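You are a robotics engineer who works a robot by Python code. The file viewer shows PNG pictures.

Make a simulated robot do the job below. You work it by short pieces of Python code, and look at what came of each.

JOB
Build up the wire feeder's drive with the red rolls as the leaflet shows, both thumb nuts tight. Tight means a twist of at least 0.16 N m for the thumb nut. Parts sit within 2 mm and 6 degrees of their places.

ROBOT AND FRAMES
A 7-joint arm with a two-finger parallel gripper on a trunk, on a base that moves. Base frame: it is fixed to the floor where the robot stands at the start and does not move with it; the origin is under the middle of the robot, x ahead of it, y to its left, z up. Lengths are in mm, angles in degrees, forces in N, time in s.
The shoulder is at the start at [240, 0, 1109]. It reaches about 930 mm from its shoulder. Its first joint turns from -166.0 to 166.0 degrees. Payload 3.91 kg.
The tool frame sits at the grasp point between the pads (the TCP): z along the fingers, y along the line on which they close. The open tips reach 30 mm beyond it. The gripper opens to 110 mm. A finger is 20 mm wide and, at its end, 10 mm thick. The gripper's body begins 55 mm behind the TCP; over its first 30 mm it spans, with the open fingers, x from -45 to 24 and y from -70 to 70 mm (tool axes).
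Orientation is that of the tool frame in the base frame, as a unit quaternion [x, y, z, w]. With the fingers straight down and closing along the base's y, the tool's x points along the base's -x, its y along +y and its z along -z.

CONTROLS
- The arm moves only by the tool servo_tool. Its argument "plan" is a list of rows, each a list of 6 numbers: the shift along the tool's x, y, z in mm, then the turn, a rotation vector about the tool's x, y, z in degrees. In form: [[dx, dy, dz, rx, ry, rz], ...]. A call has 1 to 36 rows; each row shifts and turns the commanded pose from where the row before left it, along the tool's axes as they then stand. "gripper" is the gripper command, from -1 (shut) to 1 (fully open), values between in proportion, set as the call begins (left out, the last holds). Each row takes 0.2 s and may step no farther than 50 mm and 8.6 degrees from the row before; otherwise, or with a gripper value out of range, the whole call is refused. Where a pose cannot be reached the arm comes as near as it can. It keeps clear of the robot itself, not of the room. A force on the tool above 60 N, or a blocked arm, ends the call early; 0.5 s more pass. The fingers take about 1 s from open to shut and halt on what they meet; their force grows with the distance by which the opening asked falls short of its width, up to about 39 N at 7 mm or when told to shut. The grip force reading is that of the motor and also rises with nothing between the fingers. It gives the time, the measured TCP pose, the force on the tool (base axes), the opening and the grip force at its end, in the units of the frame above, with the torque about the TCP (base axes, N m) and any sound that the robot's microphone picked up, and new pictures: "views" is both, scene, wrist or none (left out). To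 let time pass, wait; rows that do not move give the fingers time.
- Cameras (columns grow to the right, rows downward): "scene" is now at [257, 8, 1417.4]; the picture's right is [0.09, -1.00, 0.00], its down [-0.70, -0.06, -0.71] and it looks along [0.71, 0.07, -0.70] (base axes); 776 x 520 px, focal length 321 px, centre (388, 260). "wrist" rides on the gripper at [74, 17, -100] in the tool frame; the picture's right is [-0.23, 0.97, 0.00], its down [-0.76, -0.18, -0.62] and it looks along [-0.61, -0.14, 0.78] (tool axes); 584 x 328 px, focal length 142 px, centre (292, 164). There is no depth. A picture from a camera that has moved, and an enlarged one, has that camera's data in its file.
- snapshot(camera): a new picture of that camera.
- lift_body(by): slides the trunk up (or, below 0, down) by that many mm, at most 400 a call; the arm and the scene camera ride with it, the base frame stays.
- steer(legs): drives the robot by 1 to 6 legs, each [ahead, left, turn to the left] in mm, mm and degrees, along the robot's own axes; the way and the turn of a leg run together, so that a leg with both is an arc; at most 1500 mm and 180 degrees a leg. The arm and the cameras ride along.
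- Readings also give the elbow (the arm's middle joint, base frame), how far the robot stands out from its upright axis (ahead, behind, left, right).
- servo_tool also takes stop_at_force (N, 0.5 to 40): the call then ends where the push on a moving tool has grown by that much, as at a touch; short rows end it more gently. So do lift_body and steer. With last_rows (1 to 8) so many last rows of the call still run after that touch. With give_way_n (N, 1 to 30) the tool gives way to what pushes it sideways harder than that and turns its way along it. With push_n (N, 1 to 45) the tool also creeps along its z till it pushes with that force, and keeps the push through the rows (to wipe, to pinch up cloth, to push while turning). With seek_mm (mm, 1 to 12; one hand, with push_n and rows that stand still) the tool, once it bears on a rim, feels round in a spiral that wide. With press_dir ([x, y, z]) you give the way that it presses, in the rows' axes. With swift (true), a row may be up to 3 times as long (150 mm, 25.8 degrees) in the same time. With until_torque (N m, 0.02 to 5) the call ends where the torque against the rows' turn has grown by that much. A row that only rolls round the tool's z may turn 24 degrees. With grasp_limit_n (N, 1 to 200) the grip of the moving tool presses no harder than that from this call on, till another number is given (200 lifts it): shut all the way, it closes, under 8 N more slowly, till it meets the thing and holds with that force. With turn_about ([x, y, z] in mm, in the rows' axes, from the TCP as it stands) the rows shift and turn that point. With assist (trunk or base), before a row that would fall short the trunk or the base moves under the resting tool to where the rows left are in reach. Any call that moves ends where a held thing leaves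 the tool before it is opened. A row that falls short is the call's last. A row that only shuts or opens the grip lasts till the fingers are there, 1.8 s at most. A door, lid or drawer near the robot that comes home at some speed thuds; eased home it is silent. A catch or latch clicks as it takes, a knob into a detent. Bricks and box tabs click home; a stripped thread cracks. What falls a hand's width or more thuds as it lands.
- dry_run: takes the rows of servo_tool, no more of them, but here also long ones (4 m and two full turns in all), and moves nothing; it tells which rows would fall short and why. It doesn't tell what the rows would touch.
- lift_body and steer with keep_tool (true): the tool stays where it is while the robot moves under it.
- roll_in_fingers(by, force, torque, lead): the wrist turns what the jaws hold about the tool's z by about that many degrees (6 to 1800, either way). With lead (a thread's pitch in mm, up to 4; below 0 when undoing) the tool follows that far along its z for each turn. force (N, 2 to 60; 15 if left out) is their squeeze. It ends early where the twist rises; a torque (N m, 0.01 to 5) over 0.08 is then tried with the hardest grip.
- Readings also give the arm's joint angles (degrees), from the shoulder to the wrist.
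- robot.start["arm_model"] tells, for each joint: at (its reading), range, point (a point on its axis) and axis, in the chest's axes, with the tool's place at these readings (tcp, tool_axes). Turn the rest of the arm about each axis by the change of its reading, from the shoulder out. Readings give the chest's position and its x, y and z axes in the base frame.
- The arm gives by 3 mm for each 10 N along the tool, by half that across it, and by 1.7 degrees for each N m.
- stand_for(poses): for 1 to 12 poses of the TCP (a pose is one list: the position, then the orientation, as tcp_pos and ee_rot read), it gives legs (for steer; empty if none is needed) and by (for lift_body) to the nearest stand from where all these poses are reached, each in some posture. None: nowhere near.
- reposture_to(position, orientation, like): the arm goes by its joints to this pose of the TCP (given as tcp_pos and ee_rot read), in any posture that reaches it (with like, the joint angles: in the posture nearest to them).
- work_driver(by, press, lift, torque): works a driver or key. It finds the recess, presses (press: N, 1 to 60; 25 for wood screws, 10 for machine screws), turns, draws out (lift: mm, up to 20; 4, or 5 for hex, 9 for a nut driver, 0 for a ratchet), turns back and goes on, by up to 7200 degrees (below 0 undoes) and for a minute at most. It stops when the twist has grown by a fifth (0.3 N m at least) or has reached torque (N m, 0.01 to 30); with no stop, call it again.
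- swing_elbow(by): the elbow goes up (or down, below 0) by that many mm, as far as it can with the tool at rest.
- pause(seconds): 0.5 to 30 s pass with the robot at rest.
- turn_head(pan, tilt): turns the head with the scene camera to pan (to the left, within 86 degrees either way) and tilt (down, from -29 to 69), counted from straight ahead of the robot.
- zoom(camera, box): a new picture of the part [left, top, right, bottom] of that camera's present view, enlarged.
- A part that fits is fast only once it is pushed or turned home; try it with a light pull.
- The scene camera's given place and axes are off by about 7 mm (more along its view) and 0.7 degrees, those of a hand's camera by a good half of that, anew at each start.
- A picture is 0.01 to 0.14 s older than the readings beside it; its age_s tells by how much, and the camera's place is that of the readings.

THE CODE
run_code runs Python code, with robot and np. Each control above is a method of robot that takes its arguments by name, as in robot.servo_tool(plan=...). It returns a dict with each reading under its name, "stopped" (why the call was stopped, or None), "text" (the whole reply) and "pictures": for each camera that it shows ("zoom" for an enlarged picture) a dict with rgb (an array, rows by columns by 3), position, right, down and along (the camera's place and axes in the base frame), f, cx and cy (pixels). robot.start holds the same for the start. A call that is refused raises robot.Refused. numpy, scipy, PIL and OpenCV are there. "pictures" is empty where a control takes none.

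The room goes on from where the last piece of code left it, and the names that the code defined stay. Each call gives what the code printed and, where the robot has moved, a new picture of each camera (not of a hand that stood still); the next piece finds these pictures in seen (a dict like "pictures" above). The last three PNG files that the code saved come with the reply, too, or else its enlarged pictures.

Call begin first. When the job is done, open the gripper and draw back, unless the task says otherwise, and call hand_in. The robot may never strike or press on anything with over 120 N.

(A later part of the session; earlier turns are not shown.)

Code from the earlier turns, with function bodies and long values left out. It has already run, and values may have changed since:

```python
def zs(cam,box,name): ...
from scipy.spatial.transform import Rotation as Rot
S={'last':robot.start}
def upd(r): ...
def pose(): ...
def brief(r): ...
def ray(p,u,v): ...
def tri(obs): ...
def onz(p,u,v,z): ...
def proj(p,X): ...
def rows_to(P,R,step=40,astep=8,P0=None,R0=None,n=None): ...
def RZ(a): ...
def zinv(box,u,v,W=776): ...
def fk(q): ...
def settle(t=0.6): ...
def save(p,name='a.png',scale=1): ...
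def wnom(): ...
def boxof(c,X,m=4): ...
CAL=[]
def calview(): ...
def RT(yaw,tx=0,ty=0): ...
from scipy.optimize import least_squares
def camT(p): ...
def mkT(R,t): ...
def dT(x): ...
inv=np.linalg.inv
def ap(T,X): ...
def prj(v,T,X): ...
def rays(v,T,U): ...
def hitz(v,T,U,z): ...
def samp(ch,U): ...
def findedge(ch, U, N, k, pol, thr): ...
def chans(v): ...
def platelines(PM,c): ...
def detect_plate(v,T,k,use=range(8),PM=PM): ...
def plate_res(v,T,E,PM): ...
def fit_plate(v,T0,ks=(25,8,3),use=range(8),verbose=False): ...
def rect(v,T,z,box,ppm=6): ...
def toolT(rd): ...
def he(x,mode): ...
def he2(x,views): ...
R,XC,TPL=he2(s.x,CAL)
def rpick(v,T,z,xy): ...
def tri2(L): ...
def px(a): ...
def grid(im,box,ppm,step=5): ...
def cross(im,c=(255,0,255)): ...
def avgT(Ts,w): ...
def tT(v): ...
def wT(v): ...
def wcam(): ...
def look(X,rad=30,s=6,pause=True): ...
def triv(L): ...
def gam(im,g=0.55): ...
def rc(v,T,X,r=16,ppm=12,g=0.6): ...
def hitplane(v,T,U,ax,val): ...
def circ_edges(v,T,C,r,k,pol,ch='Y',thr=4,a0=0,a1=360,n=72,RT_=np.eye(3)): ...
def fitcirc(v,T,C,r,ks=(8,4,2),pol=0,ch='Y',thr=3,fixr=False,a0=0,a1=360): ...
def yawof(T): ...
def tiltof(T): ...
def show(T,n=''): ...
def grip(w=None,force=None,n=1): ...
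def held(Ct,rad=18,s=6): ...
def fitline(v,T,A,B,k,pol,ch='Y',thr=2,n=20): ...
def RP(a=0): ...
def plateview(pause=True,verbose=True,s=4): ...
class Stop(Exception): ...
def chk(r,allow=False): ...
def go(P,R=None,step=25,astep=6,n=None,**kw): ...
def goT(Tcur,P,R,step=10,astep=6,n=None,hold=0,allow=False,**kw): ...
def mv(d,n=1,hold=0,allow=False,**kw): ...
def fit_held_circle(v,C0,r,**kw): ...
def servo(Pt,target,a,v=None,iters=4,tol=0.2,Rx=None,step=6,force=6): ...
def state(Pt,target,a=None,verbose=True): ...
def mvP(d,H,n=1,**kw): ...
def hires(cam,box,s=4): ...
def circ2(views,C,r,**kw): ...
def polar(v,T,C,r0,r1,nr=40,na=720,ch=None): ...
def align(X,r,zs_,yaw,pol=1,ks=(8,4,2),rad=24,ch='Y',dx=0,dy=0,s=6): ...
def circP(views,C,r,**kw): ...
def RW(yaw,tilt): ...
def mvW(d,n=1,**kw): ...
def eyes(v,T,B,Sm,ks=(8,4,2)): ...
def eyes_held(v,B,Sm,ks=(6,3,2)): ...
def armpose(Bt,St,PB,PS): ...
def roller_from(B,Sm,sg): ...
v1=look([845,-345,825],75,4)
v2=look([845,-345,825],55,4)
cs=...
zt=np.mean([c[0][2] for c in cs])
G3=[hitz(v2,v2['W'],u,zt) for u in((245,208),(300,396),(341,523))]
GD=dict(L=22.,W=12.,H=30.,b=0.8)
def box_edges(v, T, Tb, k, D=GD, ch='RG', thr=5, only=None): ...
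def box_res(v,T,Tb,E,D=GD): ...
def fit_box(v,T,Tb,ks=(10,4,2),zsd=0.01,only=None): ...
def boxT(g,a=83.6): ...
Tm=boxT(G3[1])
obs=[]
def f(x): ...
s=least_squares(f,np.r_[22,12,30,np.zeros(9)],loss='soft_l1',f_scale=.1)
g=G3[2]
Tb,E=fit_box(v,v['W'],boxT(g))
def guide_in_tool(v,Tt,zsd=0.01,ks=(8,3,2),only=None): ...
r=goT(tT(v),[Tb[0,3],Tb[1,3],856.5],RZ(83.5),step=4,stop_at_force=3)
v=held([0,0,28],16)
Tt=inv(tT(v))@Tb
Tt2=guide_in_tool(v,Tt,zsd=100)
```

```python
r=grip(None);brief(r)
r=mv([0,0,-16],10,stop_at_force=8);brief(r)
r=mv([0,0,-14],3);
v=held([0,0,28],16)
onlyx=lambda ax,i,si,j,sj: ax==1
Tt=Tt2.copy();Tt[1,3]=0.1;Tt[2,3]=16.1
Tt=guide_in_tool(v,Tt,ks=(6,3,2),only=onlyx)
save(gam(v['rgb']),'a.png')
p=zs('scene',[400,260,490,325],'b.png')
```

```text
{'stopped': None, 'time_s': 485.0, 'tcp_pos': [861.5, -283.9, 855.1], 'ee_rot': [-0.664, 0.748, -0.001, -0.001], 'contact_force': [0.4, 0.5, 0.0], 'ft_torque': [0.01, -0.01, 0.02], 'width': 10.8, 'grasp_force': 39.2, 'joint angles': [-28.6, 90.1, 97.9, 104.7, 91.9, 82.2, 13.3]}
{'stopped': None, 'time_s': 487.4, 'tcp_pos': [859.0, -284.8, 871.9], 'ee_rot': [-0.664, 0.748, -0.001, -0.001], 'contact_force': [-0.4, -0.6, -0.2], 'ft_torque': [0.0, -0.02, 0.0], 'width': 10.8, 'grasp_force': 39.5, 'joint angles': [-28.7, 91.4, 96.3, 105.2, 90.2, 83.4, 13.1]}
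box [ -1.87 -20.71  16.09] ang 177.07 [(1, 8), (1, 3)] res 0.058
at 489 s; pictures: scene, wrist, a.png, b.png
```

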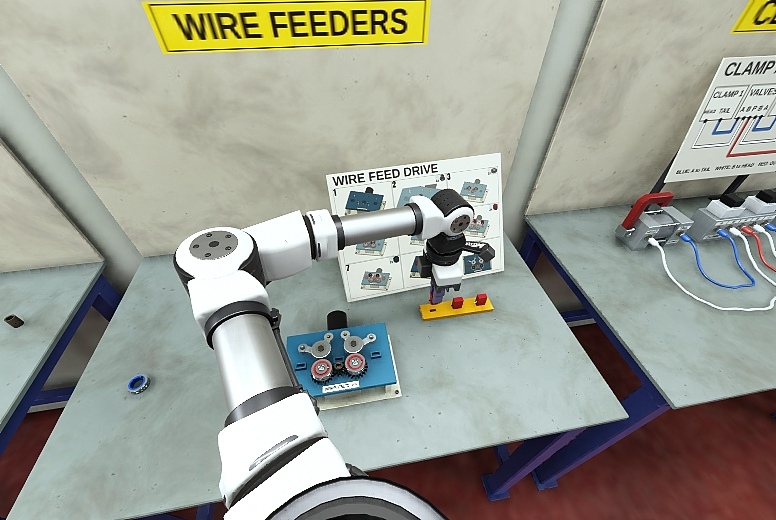

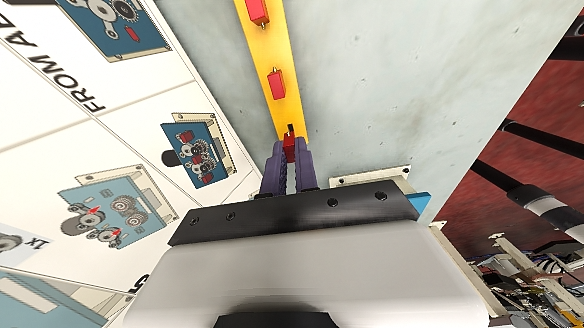

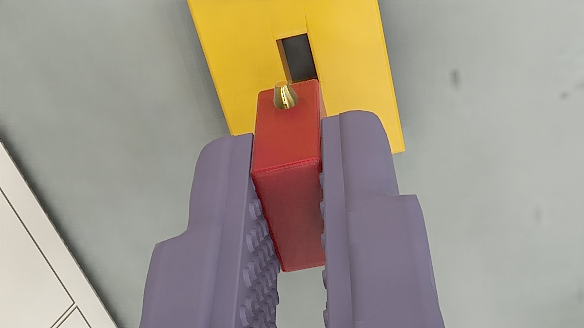

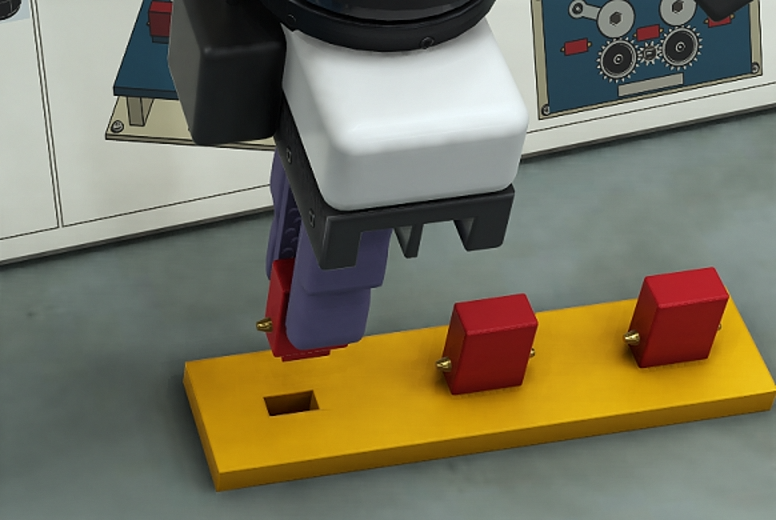

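```python
rows=[]
for u0 in(-69.8,0,69.8):
    rows.append(np.hstack([cross(gam(rect(CAL[i],CAL[i]['T'],8,[u0-12,-8.1-8,u0+12,-8.1+8],10)[:160,:240],.7)) for i in (3,4,6,8,10)]))
save(np.vstack(rows),'a.png')
```

```text
at 489 s; pictures: a.png
```

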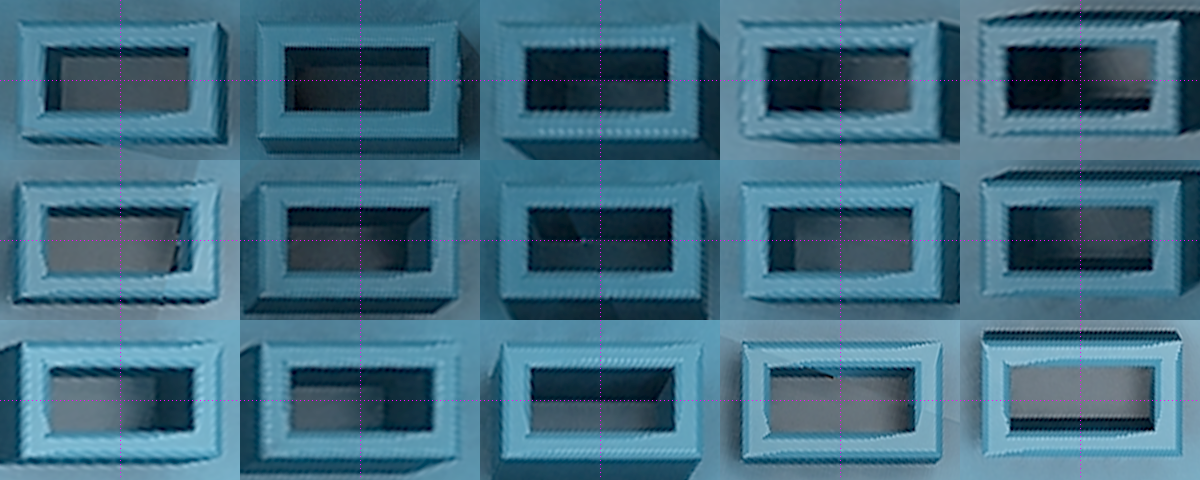

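```python
vref=v
def held_x(v,Tt):
    # x of the held guide from its two end silhouettes, y and z as given
    E=box_edges(v,XC,Tt,4,only=onlyx);out=[]
    for e in E:
        s=least_squares(lambda x:box_res(v,XC,mkT(np.eye(3),[x[0],0,0])@Tt,[e]),[0.],loss='soft_l1',f_scale=.05);out.append((e[2],e[4],len(e[5]),round(Tt[0,3]+s.x[0],2)))
    return out
Tt=Tt2.copy();Tt[:3,3]=[-0.45,0.1,16.1];print(held_x(v,Tt))
Pt=np.array([-0.45,0.1,53.6]);aS=89.8;SO=[np.array([u,-8.05]) for u in(-70,0,70)]
P,_=pose()
go([P[0]-20,P[1],975],RZ(83.5),step=12)
go(ap(TPL,[*SO[0],112]),RZ(-6.26+aS),step=15,astep=3);brief(S['last'])
v=plateview();CAL.append(v)
vh=held([0,0,28],16);print(held_x(vh,Tt))
v=servo(Pt,[*SO[0],25],aS,v,iters=1,tol=0.7)
v=servo(Pt,[*SO[0],12.5],aS,v,iters=1,tol=0.5,step=2.5)
print([len(e) for e in v['E']]);save(v,'a.png')
```

```text
[(-1, -1, 9, np.float64(-0.67)), (1, 1, 10, np.float64(-0.82))]
{'stopped': None, 'time_s': 495.5, 'tcp_pos': [770.8, 23.9, 974.1], 'ee_rot': [-0.669, 0.744, 0.001, -0.001], 'contact_force': [0.1, -0.5, -1.2], 'ft_torque': [0.0, -0.02, -0.03], 'width': 10.8, 'grasp_force': 38.8, 'joint angles': [-83.8, 93.9, 79.5, 134.0, 79.8, 94.9, 38.1]}
[0, 29, 35, 40, 6, 6, 18, 18] med res 0.05
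hand in plate [-72.57  -9.41 113.11] yaw -179.93 tilt [ 0.02 -0.1 ]
  vs readings [0.6  0.77 0.03]
[(-1, -1, 9, np.float64(-0.77)), (1, 1, 10, np.float64(-0.85))]
err [-3.   -1.56 34.51] ang [-0.1  -0.01  0.27] n 152
err [0.57 0.21 0.51] ang [-0.1   0.05 -0.22] n 141
err [ 0.57  0.21 13.01] ang [-0.1   0.05 -0.22] n 141
err [-0.34  0.51  0.52] ang [-0.1   0.05 -0.22] n 141
[0, 20, 35, 38, 6, 6, 18, 18]
at 501 s; pictures: scene, wrist, a.png
```

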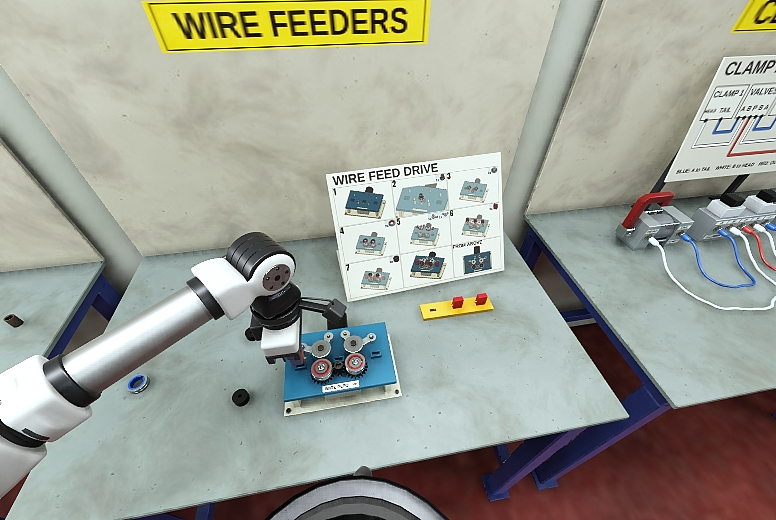

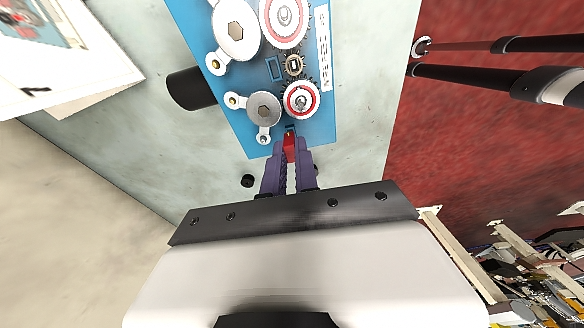

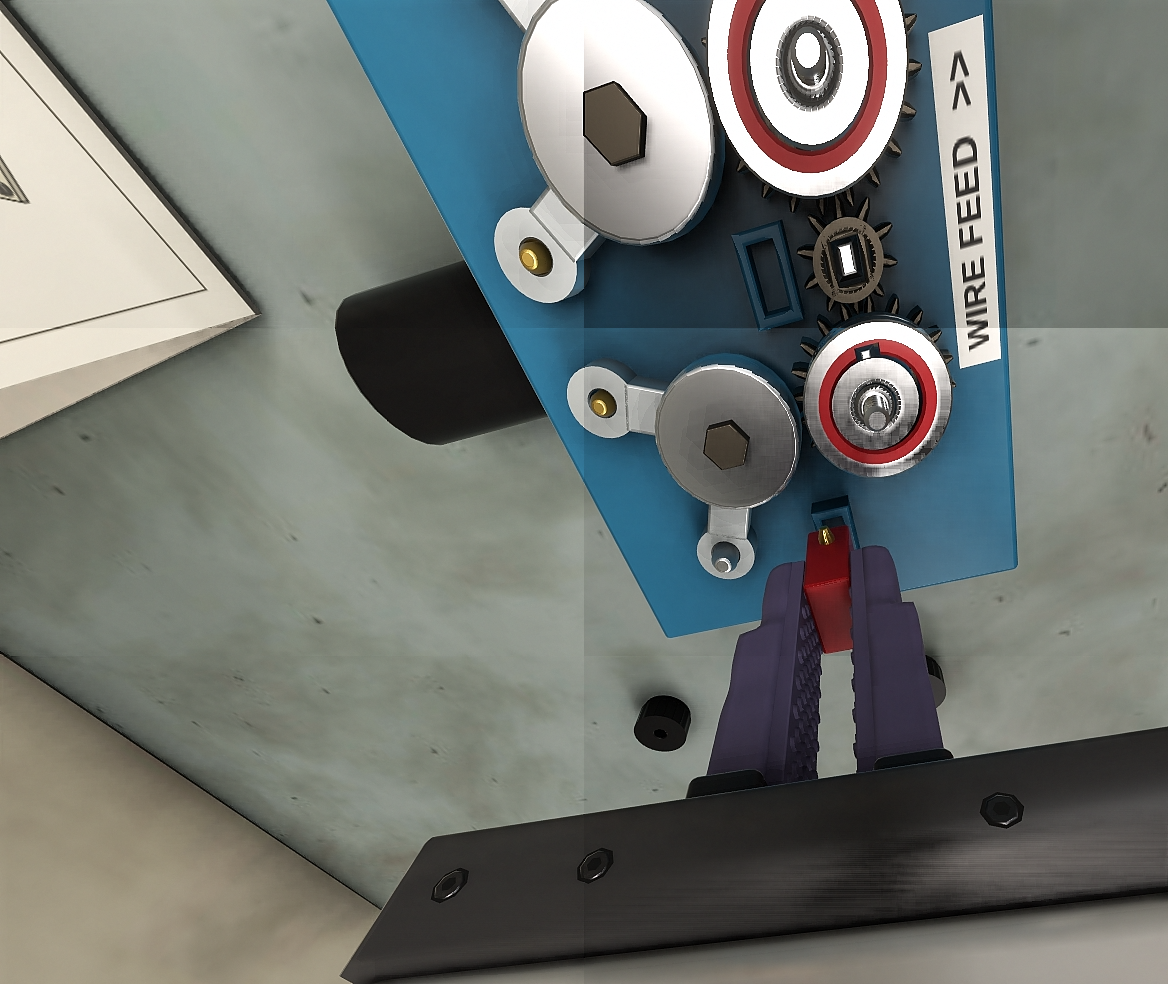

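```python
Pt=np.array([-0.7,0.1,53.6])
def insert(Pt,M,v,hmid,hend,force=6,gain=0.8,step=1.0):
    p=ap(v['H'],Pt);e=p[:2]-M
    r=mvP([-gain*e[0],-gain*e[1],hmid-p[2]],v['H'],2,stop_at_force=force,allow=True)
    v=state(Pt,None);p=ap(v['H'],Pt);e=p[:2]-M
    if r['stopped']: print(r['stopped']);return v
    if np.abs(e).max()>0.45:
        r=mvP([-gain*e[0],-gain*e[1],0],v['H'],1,stop_at_force=force,allow=True)
        v=state(Pt,None);p=ap(v['H'],Pt);e=p[:2]-M
    n=int(np.ceil((p[2]-hend)/step))
    r=mvP([-0.5*e[0],-0.5*e[1],hend-p[2]],v['H'],n,allow=True,stop_at_force=force);print(r['stopped'])
    return state(Pt,None)
v=insert(Pt,SO[0],v,10.5,-2)
vh=held([0,0,28],16);print(held_x(vh,Tt));save(gam(vh['rgb']),'a.png')
```

```text
part at [-69.7   -7.58  10.21] yaw 89.59 tilt [-0.06 -0.1 ] F(plate) [ 0.3 -0.  -0.2] tq [0.02, 0.0, -0.02] w 10.8
part at [-69.71  -7.57  10.22] yaw 89.59 tilt [-0.07 -0.1 ] F(plate) [-0.   0.3 -0.3] tq [0.0, 0.0, 0.03] w 10.8
['heard: snap']
None
part at [-70.06  -7.88   0.28] yaw 89.76 tilt [0.02 0.14] F(plate) [ 0.4 -0.1  5.2] tq [-0.01, 0.06, -0.17] w 11.0
[(-1, -1, 9, np.float64(-0.73)), (1, 1, 10, np.float64(-0.86))]
at 508 s; pictures: scene, wrist, a.png
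```

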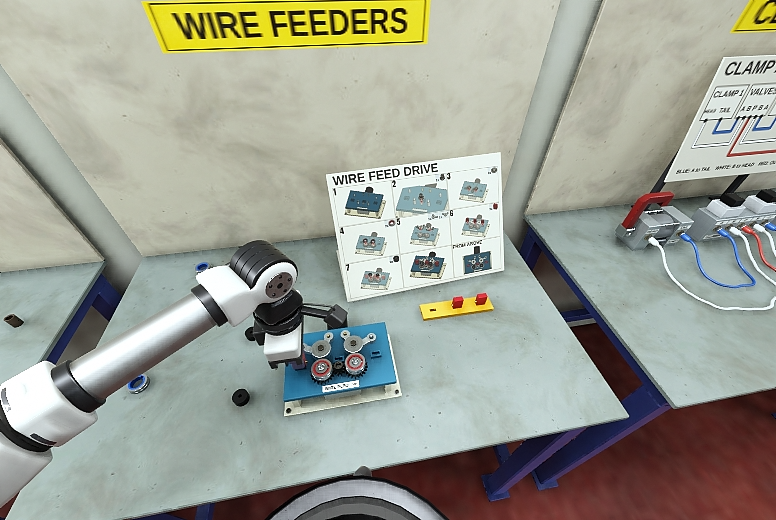

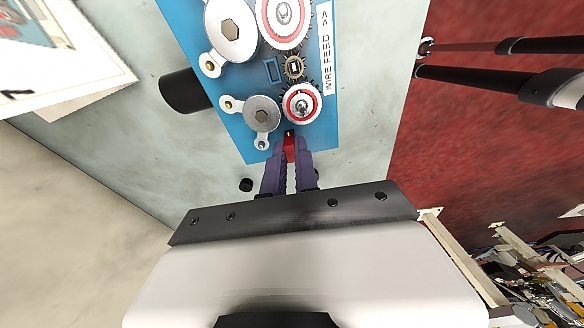

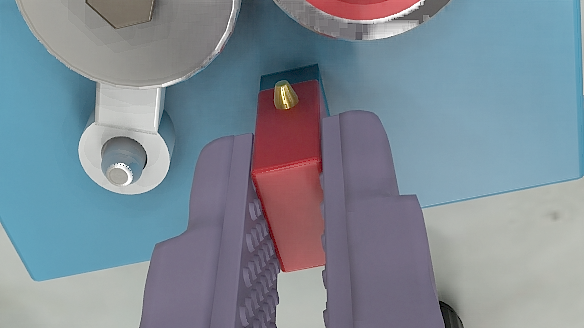

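```python
def pulltest(H,d=3.0):
    r=mvP([0,0,d],H,4,allow=True);v=state(Pt,None);return v
v=pulltest(v['H'],2.8)
print(S['last']['mean force'])
```

```text
part at [-70.07  -7.87   0.28] yaw 89.74 tilt [-0.03  0.23] F(plate) [-2.   3.5  0.1] tq [0.0, -0.01, -0.09] w 10.6
[3.74, 1.59, 0.11]
at 509 s; pictures: scene, wrist, 925_zoom.png, 926_zoom.png, 927_zoom.png
```

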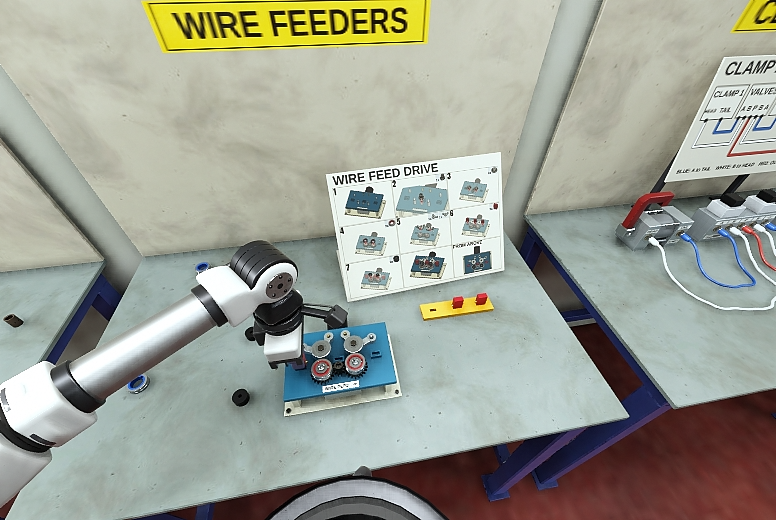

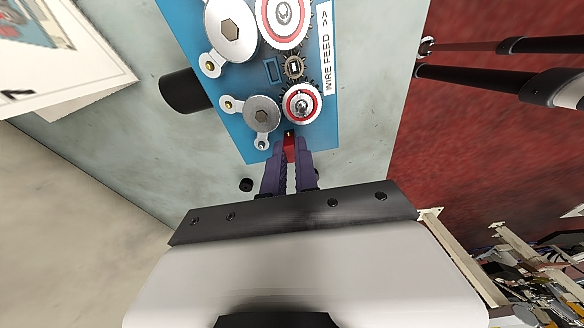

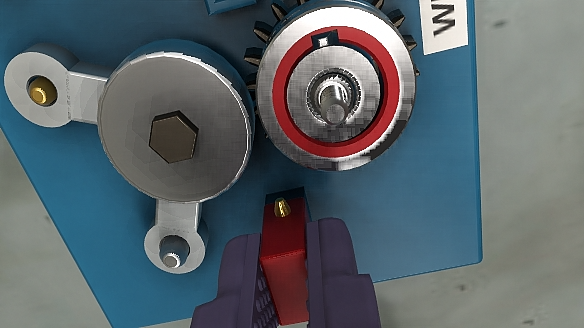

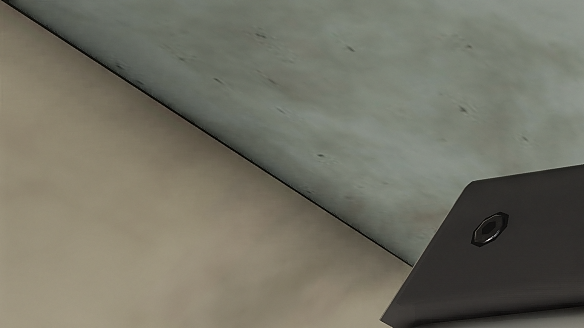

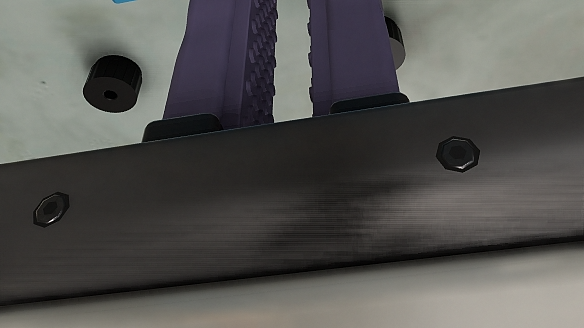

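```python
r=mvP([-0.2,0.4,1.3],v['H'],3,allow=True);v=state(Pt,None);save(gam(rect(v,v['T'],20,[-95,-30,-45,15],10),.7),'a.png')
```

```text
part at [-70.07  -7.87   0.29] yaw 89.75 tilt [-0.    0.12] F(plate) [-0.8 -0.4 -5.8] tq [0.01, 0.02, -0.01] w 10.6
at 511 s; pictures: scene, wrist, a.png
```

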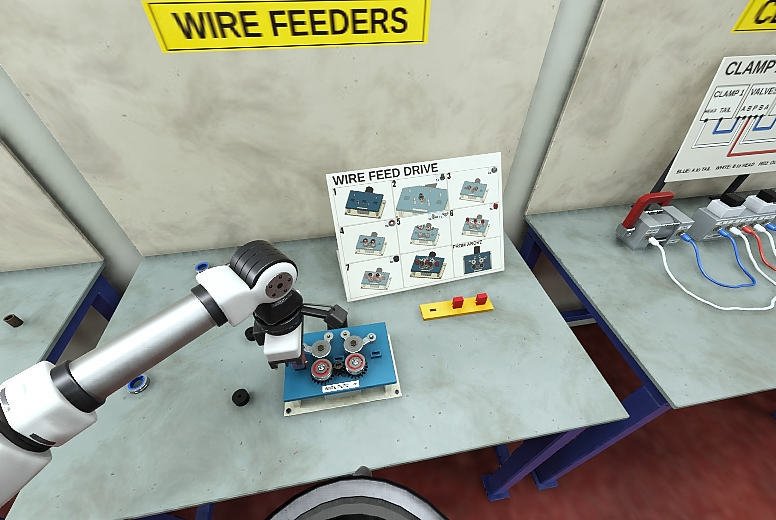

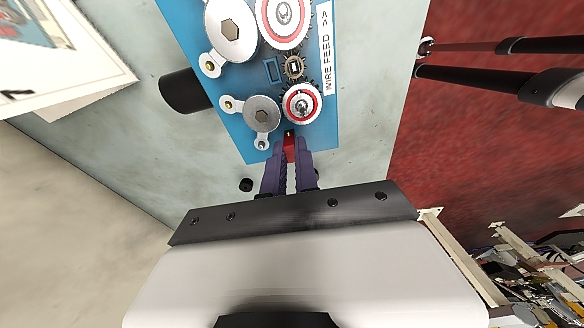

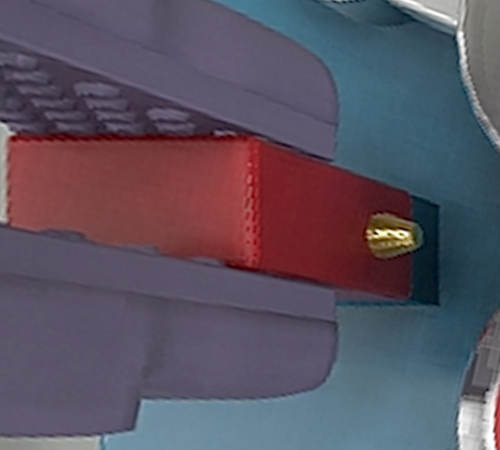

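```python
mvP([0,0,-1.3],v['H'],1)
grip(22);settle(0.5)
mv([0,0,-60],10,stop_at_force=5)
def fetch_guide(g,ztop=17.3):
    go([g[0]-10,g[1],975],RZ(83.6),gripper=26/55-1)
    go([g[0],g[1],885],RZ(83.6),step=12,stop_at_force=4)
    v=look(g-[0,0,12],22);Tb,E=fit_box(v,v['W'],boxT(g))
    ya=np.degrees(np.arctan2(Tb[1,0],Tb[0,0]));assert abs(ya-83.5)<3
    r=goT(tT(v),[Tb[0,3],Tb[1,3],839.1+ztop],RZ(ya),step=4,stop_at_force=3);brief(r)
    v=held([0,0,28],16);Tt=inv(tT(v))@Tb
    Tt1=guide_in_tool(v,Tt);Tt2=guide_in_tool(v,Tt,zsd=100)
    if abs(Tt2[1,3]-0.1)>0.6 or abs(Tt2[2,3]-ztop)>1.2:
        mv([0,Tt2[1,3]-0.1,Tt2[2,3]-ztop],1,hold=1,stop_at_force=3)
        v=held([0,0,28],16);Tt=Tt2.copy();Tt[1,3]=0.1;Tt[2,3]=ztop;Tt2=guide_in_tool(v,Tt,zsd=100)
    return v,Tt2
v,Tt=fetch_guide(G3[1]);save(gam(v['rgb']),'a.png')
```

```text
box [ 854.81 -339.68  839.1 ] ang 83.66 [(0, 14), (0, 14), (1, 9), (1, 14), (2, 14), (2, 7)] res 0.059
{'stopped': None, 'time_s': 525.6, 'tcp_pos': [854.7, -341.6, 856.1], 'ee_rot': [-0.665, 0.747, 0.0, 0.001], 'contact_force': [-0.5, 0.3, -1.0], 'ft_torque': [-0.01, 0.0, 0.02], 'width': 25.8, 'grasp_force': 0.2, 'joint angles': [-19.6, 90.1, 98.0, 98.6, 91.1, 82.2, 10.4]}
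box [-0.97 -0.06 17.04] ang 179.78 [(0, 14), (0, 14), (1, 9), (1, 14), (2, 14), (2, 6)] res 0.03
box [-0.92 -0.04 16.96] ang 179.8 [(0, 14), (0, 14), (1, 9), (1, 14), (2, 14), (2, 6)] res 0.027
at 526 s; pictures: scene, wrist, a.png
```

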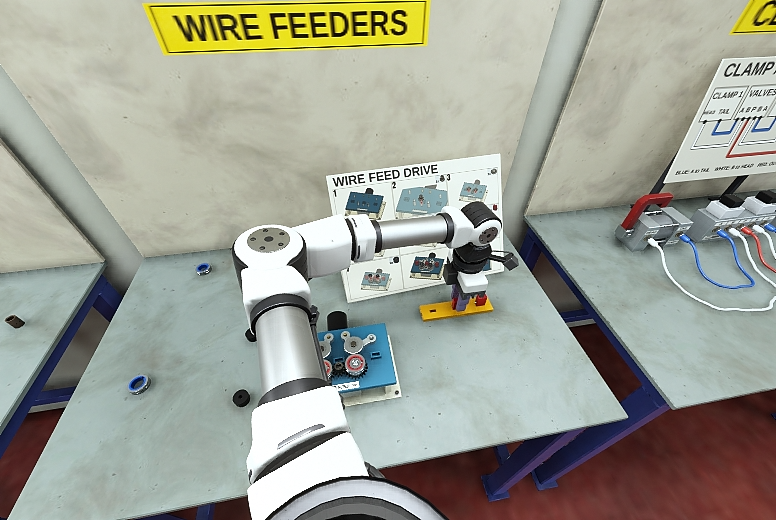

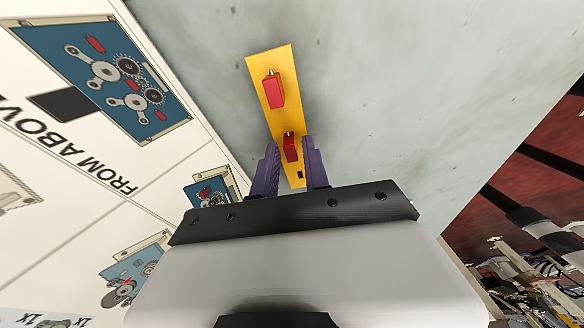

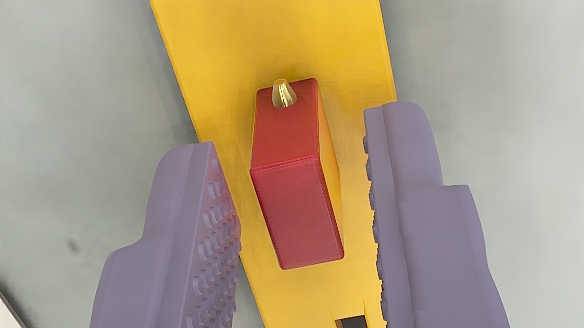

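```python
def carry_guide(Tt,so):
    r=grip(None);brief(r)
    mv([0,0,-16],10,stop_at_force=8);mv([0,0,-14],3)
    Tt=Tt.copy();Tt[1,3]=0.1
    P,_=pose()
    go([P[0]-20,P[1],978],RZ(83.5),step=12)
    go(ap(TPL,[*so,114]),RZ(-6.26+aS),step=15,astep=3);brief(S['last'])
    v=plateview();CAL.append(v)
    vh=held([0,0,28],16);hx=held_x(vh,Tt);print(hx)
    x=np.mean([h[3] for h in hx]);assert abs(x-Tt[0,3])<0.8
    Pt=np.array([x,0.1,Tt[2,3]+37.5])
    v=servo(Pt,[*so,36],aS,v,iters=1,tol=0.7)
    v=servo(Pt,[*so,22],aS,v,iters=1,tol=0.7,step=3)
    v=servo(Pt,[*so,13],aS,v,iters=1,tol=0.5,step=2.5)
    print([len(e) for e in v['E']]);return Pt,v
Pt,v=carry_guide(Tt,SO[1]);save(v,'a.png')
```

```text
{'stopped': None, 'time_s': 527.0, 'tcp_pos': [854.7, -341.6, 856.1], 'ee_rot': [-0.665, 0.747, 0.0, 0.001], 'contact_force': [-0.1, -0.2, 0.3], 'ft_torque': [-0.01, 0.01, -0.01], 'width': 10.6, 'grasp_force': 38.6, 'joint angles': [-19.6, 90.1, 98.0, 98.6, 91.1, 82.2, 10.4]}
{'stopped': None, 'time_s': 536.7, 'tcp_pos': [765.0, -49.8, 974.7], 'ee_rot': [-0.669, 0.744, 0.001, -0.001], 'contact_force': [0.9, -0.2, -0.3], 'ft_torque': [-0.02, -0.01, -0.01], 'width': 10.6, 'grasp_force': 38.9, 'joint angles': [-72.5, 95.6, 79.2, 135.7, 78.1, 93.5, 24.9]}
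[34, 14, 36, 56, 6, 6, 18, 18] med res 0.06
hand in plate [  1.8   -8.47 113.17] yaw -179.88 tilt [ 0.09 -0.02]
  vs readings [ 0.66 -0.18 -0.48]
[(-1, -1, 9, np.float64(-0.82)), (1, 1, 10, np.float64(-0.98))]
err [ 0.99 -0.54 22.72] ang [-0.02 -0.09  0.32] n 188
err [-2.47 -1.09  0.06] ang [ 0.4  -0.18  0.3 ] n 189
err [-2.47 -1.09 14.06] ang [ 0.4  -0.18  0.3 ] n 189
err [ 0.29  0.57 -1.73] ang [-0.12 -0.09 -0.19] n 186
err [0.29 0.57 7.27] ang [-0.12 -0.09 -0.19] n 186
err [0.63 0.34 1.42] ang [-0.08  0.4  -0.17] n 185
[34, 13, 34, 56, 6, 6, 18, 18]
at 544 s; pictures: scene, wrist, a.png
```

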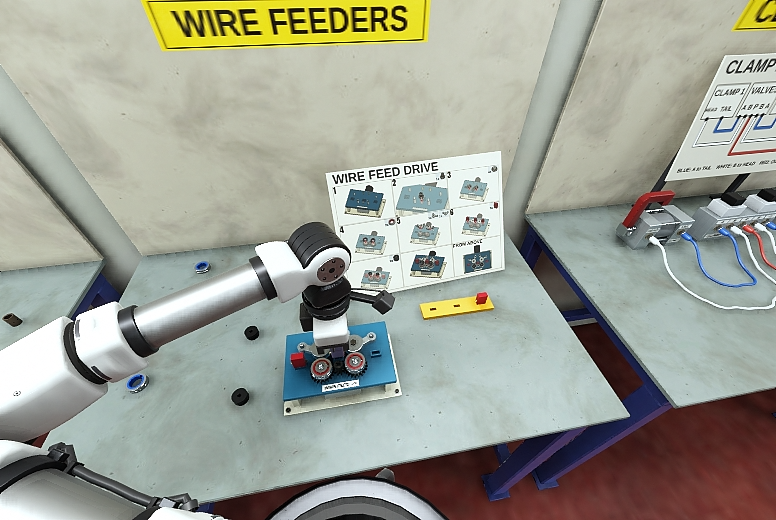

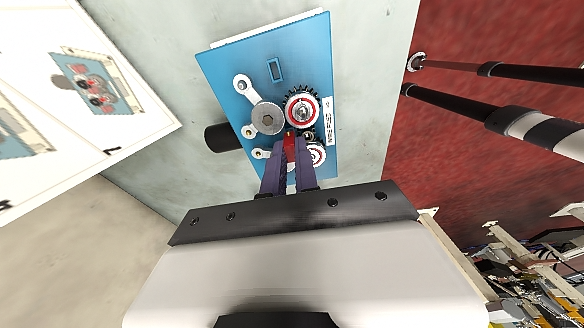

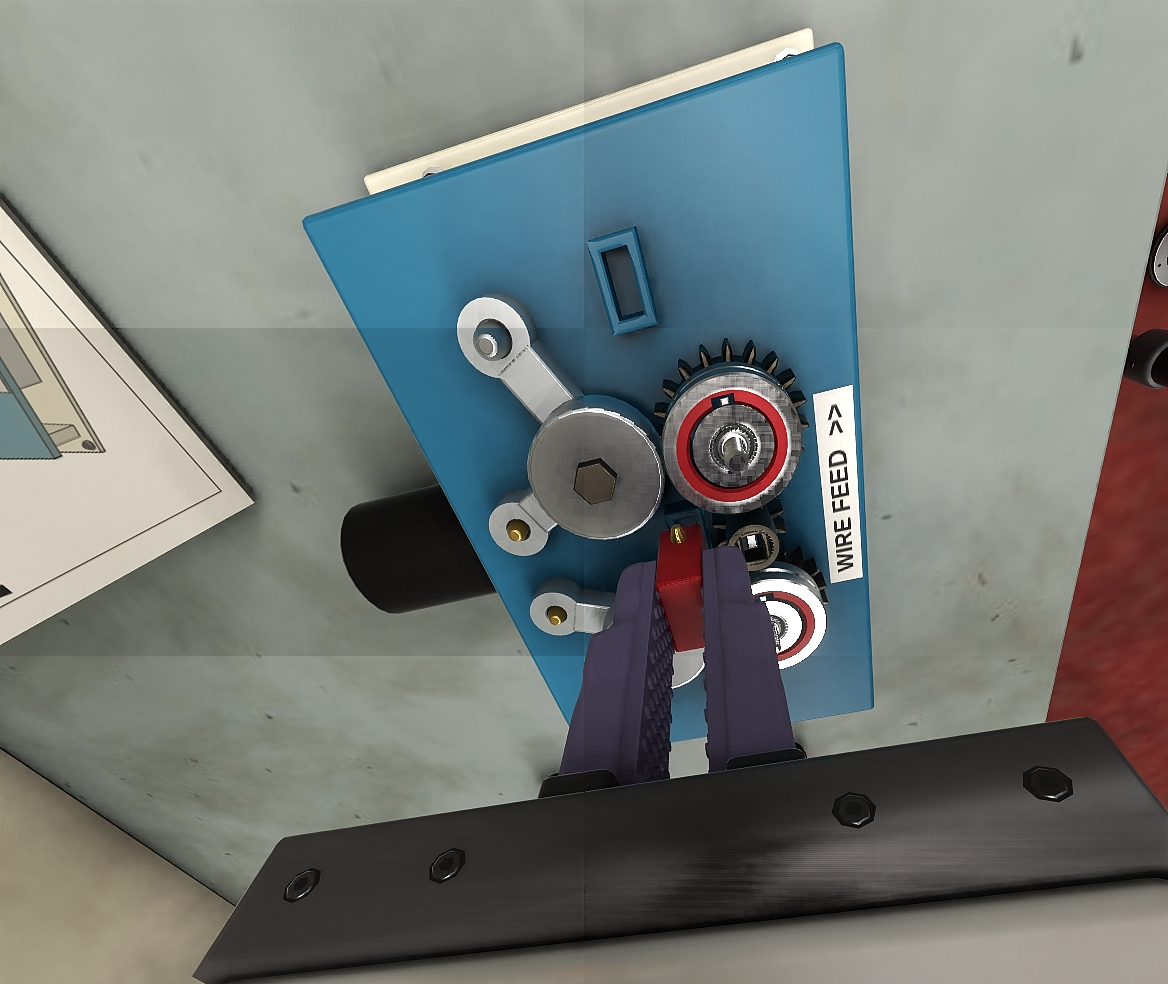

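```python
v=insert(Pt,SO[1],v,10.5,-2)
vh=held([0,0,28],16);save(gam(vh['rgb']),'a.png')
```

```text
part at [-0.4  -7.38 10.56] yaw 89.63 tilt [-0.39 -0.1 ] F(plate) [0.1 0.1 0. ] tq [0.0, 0.04, 0.01] w 10.8
part at [ 0.59 -7.58  9.52] yaw 89.63 tilt [-0.39 -0.11] F(plate) [ 0.2  0.4 -0.4] tq [0.01, 0.03, 0.0] w 10.8
stopped in row 8: the force on the tool changed by as much as was asked; the commanded pose now lies on the row's line, as far along as the tool got
part at [ 0.56 -7.92  6.72] yaw 89.67 tilt [-0.61 -0.02] F(plate) [-3.4 -0.4  1.4] tq [0.16, 0.05, 0.01] w 10.8
at 549 s; pictures: scene, wrist, a.png
```

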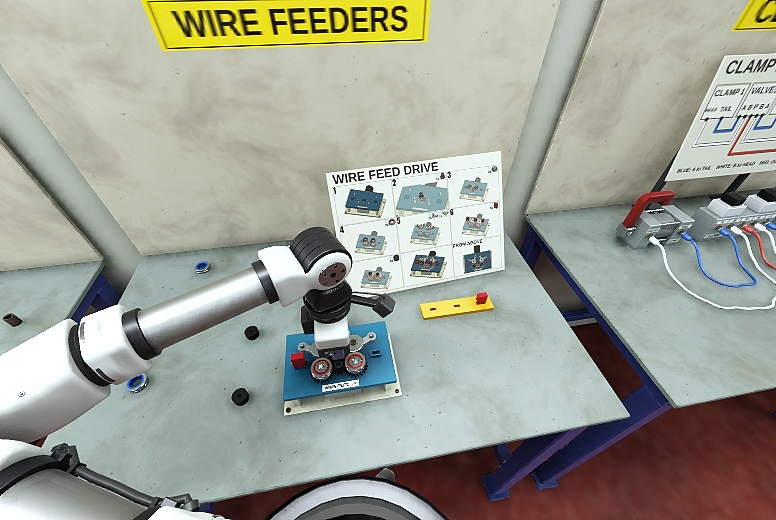

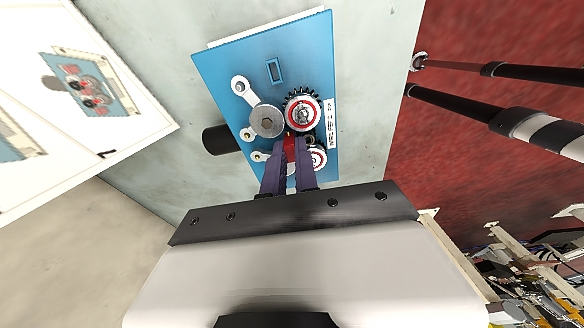

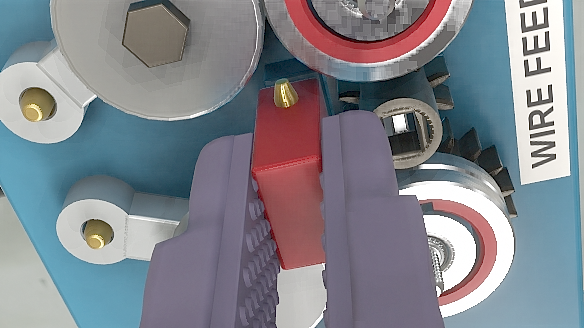

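```python
r=mvP([-0.9,0,-0.5],v['H'],2,allow=True,stop_at_force=8)
v=state(Pt,None);p=ap(v['H'],Pt)
r=mvP([0,0,-2.2-p[2]],v['H'],9,allow=True,stop_at_force=9);print(r['stopped'])
v=state(Pt,None)
vh=held([0,0,28],16);save(gam(vh['rgb']),'a.png')
```

```text
part at [-0.03 -7.94  5.16] yaw 89.65 tilt [-0.3   0.09] F(plate) [-1.2 -0.2 -0.1] tq [0.03, 0.01, 0.01] w 10.8
['heard: snap']
stopped in row 9: the force on the tool changed by as much as was asked; the commanded pose now lies on the row's line, as far along as the tool got
part at [-0.32 -7.92  0.09] yaw 89.67 tilt [-0.21  0.19] F(plate) [-3.   0.7 -0.3] tq [-0.05, -0.02, -0.02] w 10.8
at 555 s; pictures: scene, wrist, a.png
```

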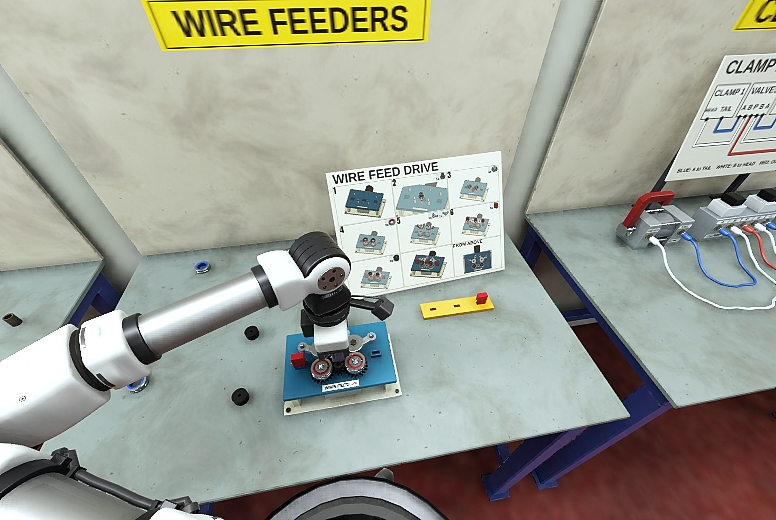

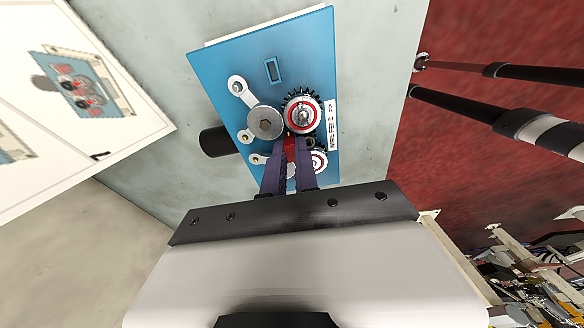

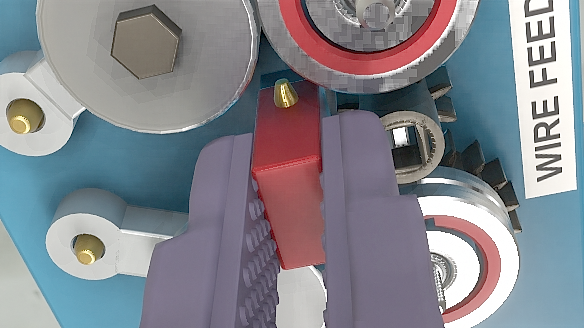

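```python
r=mvP([-0.4,0,1.3],v['H'],3,allow=True);v=state(Pt,None)
assert ap(v['H'],Pt)[2]<0.6
mvP([0,0,-1.0],v['H'],1)
grip(20);settle(0.5)
mv([0,0,-60],10,stop_at_force=5)
v,Tt=fetch_guide(G3[0]);save(gam(v['rgb']),'a.png')
```

```text
part at [-0.32 -7.93  0.08] yaw 89.66 tilt [-0.18  0.14] F(plate) [-0.6 -0.5 -3.1] tq [0.01, 0.01, -0.01] w 10.8
box [ 848.38 -397.74  839.1 ] ang 83.61 [(0, 14), (0, 14), (1, 9), (1, 14), (2, 14), (2, 13)] res 0.032
{'stopped': None, 'time_s': 570.6, 'tcp_pos': [847.3, -396.1, 854.0], 'ee_rot': [-0.667, 0.745, 0.001, -0.001], 'contact_force': [0.2, 1.0, 0.1], 'ft_torque': [0.03, -0.03, -0.01], 'width': 25.7, 'grasp_force': 0.1, 'joint angles': [-11.0, 91.2, 98.3, 91.7, 89.0, 81.7, 8.7]}
box [ 0.99 -1.38 15.39] ang -179.79 [(0, 14), (0, 14), (1, 9), (1, 14), (2, 14), (2, 6)] res 0.04
box [ 0.72 -1.45 15.83] ang -179.91 [(0, 14), (0, 14), (1, 9), (1, 14), (2, 14), (2, 6)] res 0.029
box [ 0.33  0.5  16.91] ang -179.95 [(0, 14), (0, 14), (1, 9), (1, 14), (2, 14), (2, 4)] res 0.032
at 572 s; pictures: scene, wrist, a.png
```

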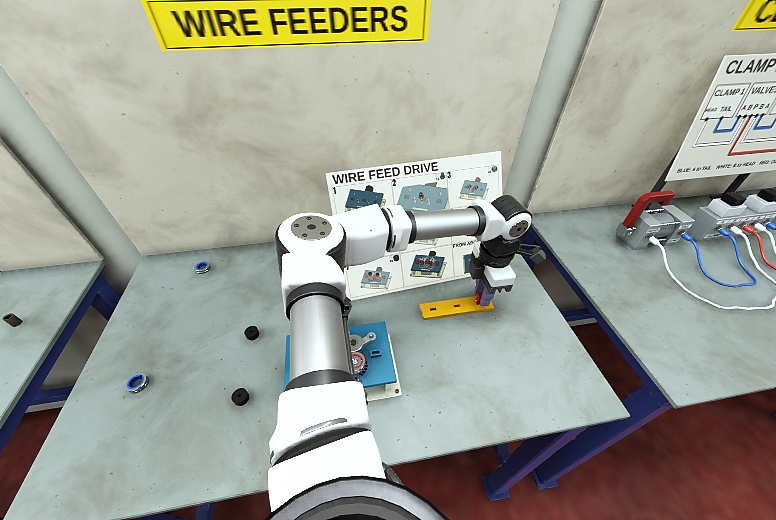

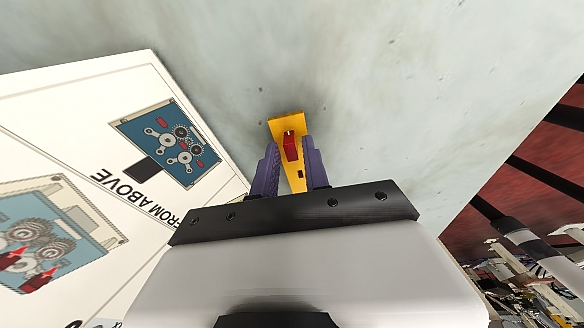

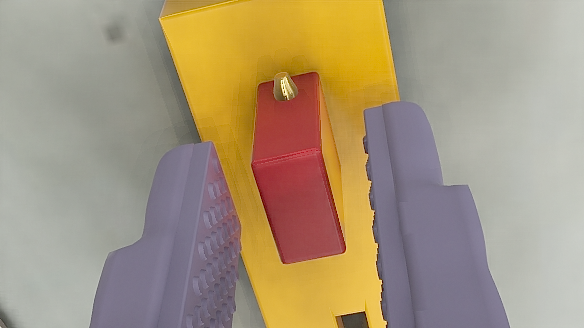

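```python
Pt,v=carry_guide(Tt,SO[2])
v=insert(Pt,SO[2]+[-0.1,0.1],v,10.5,-2)
vh=held([0,0,28],16);save(gam(vh['rgb']),'a.png')
```

```text
{'stopped': None, 'time_s': 573.1, 'tcp_pos': [849.4, -396.3, 855.4], 'ee_rot': [-0.667, 0.745, 0.001, -0.001], 'contact_force': [-0.4, -0.2, 0.4], 'ft_torque': [0.0, 0.01, -0.01], 'width': 10.8, 'grasp_force': 38.6, 'joint angles': [-10.9, 91.2, 98.2, 91.3, 88.9, 81.8, 9.0]}
{'stopped': None, 'time_s': 582.8, 'tcp_pos': [760.0, -117.4, 975.0], 'ee_rot': [-0.666, 0.746, -0.002, -0.001], 'contact_force': [-0.8, 0.1, -0.1], 'ft_torque': [-0.04, 0.02, -0.03], 'width': 11.1, 'grasp_force': 39.2, 'joint angles': [-60.9, 98.2, 80.1, 134.8, 77.3, 90.9, 14.6]}
[35, 14, 11, 53, 6, 6, 18, 18] med res 0.05
hand in plate [ 69.09  -5.84 113.42] yaw 179.84 tilt [0.1  0.12]
  vs readings [ 0.59 -0.26  0.33]
[(-1, -1, 9, np.float64(0.48)), (1, 1, 10, np.float64(0.14))]
err [-0.5   2.23 23.01] ang [ 0.12 -0.1   0.04] n 161
err [ 0.5  -0.71  0.64] ang [ 0.1  -0.15  0.05] n 148
err [ 0.5  -0.71 14.64] ang [ 0.1  -0.15  0.05] n 148
err [-0.8  -0.53 -1.17] ang [ 0.06 -0.17  0.05] n 143
err [-0.8  -0.53  7.83] ang [ 0.06 -0.17  0.05] n 143
err [-0.08  0.28 -0.46] ang [-0.31  0.43  0.05] n 138
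[35, 0, 11, 44, 6, 6, 18, 18]
part at [69.89 -7.8  11.49] yaw 89.86 tilt [-0.44 -0.3 ] F(plate) [ 0.1 -0.3  0.2] tq [-0.02, -0.01, -0.01] w 11.1
['heard: snap']
stopped in row 14: the force on the tool changed by as much as was asked; the commanded pose now lies on the row's line, as far along as the tool got
part at [ 6.976e+01 -7.980e+00  6.000e-02] yaw 89.84 tilt [-0.17 -0.09] F(plate) [-2.5 -1.5  0. ] tq [-0.13, -0.02, 0.02] w 11.1
at 596 s; pictures: scene, wrist, a.png
```

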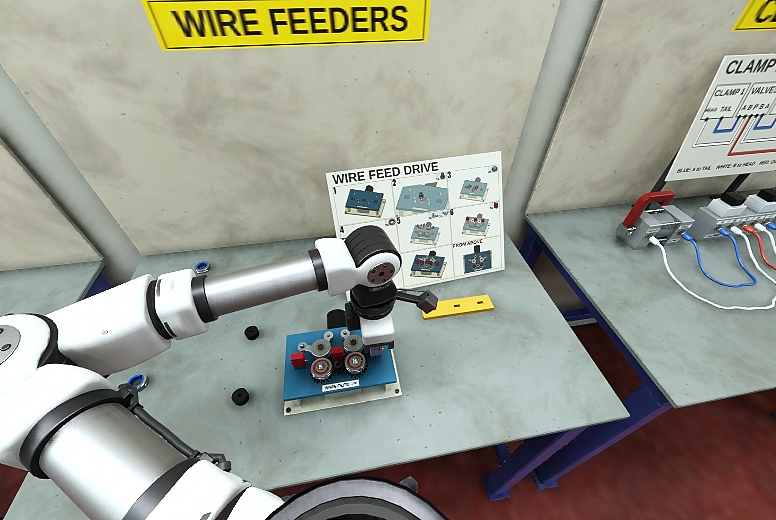

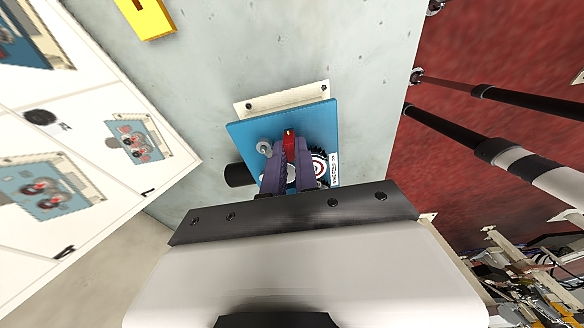

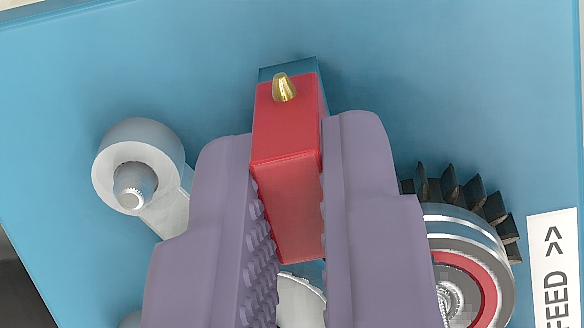

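```python
r=mvP([-0.3,-0.2,1.3],v['H'],3,allow=True);v=state(Pt,None)
assert ap(v['H'],Pt)[2]<0.6
mvP([0,0,-1.0],v['H'],1)
grip(22);settle(0.5)
mv([0,0,-55],10,stop_at_force=5)
go(ap(TPL,[0,0,112]),RZ(-6),gripper=1)
v=plateview();CAL.append(v);vG=v;save(v,'a.png')
for so in SO: fit_box(v,v['T'],boxT([*so,38.3],0),zsd=100)
Xn=np.array([772,146,813.])
go([772,146,975],RZ(20),gripper=60/55-1)
go([778,150,880],RZ(20),step=15,stop_at_force=5);v1=look(Xn,20,6)
go([770,158,880],RZ(110),step=15,stop_at_force=5);v2=look(Xn,20,6)
save(gam(v1['rgb'],.45),'b.png');save(gam(v2['rgb'],.45),'c.png')
```

```text
part at [ 6.976e+01 -7.990e+00  6.000e-02] yaw 89.84 tilt [-0.12 -0.09] F(plate) [-1.1 -0.4 -3.2] tq [-0.07, -0.04, 0.01] w 11.1
[30, 28, 36, 52, 6, 6, 18, 18] med res 0.06
hand in plate [  0.21   0.97 114.14] yaw 89.96 tilt [-0.21 -0.12]
  vs readings [-0.86  0.41  0.68]
box [-70.3   -7.64  36.78] ang -0.41 [(0, 14), (0, 14), (1, 14), (2, 14), (2, 13)] res 0.06
box [-0.08 -8.2  38.81] ang -0.71 [(0, 14), (1, 8), (1, 14), (2, 14), (2, 10)] res 0.053
box [69.91 -8.23 38.29] ang 0.61 [(0, 14), (0, 14), (1, 7), (1, 14), (2, 13), (2, 14)] res 0.041
at 617 s; pictures: scene, wrist, a.png, b.png, c.png
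```

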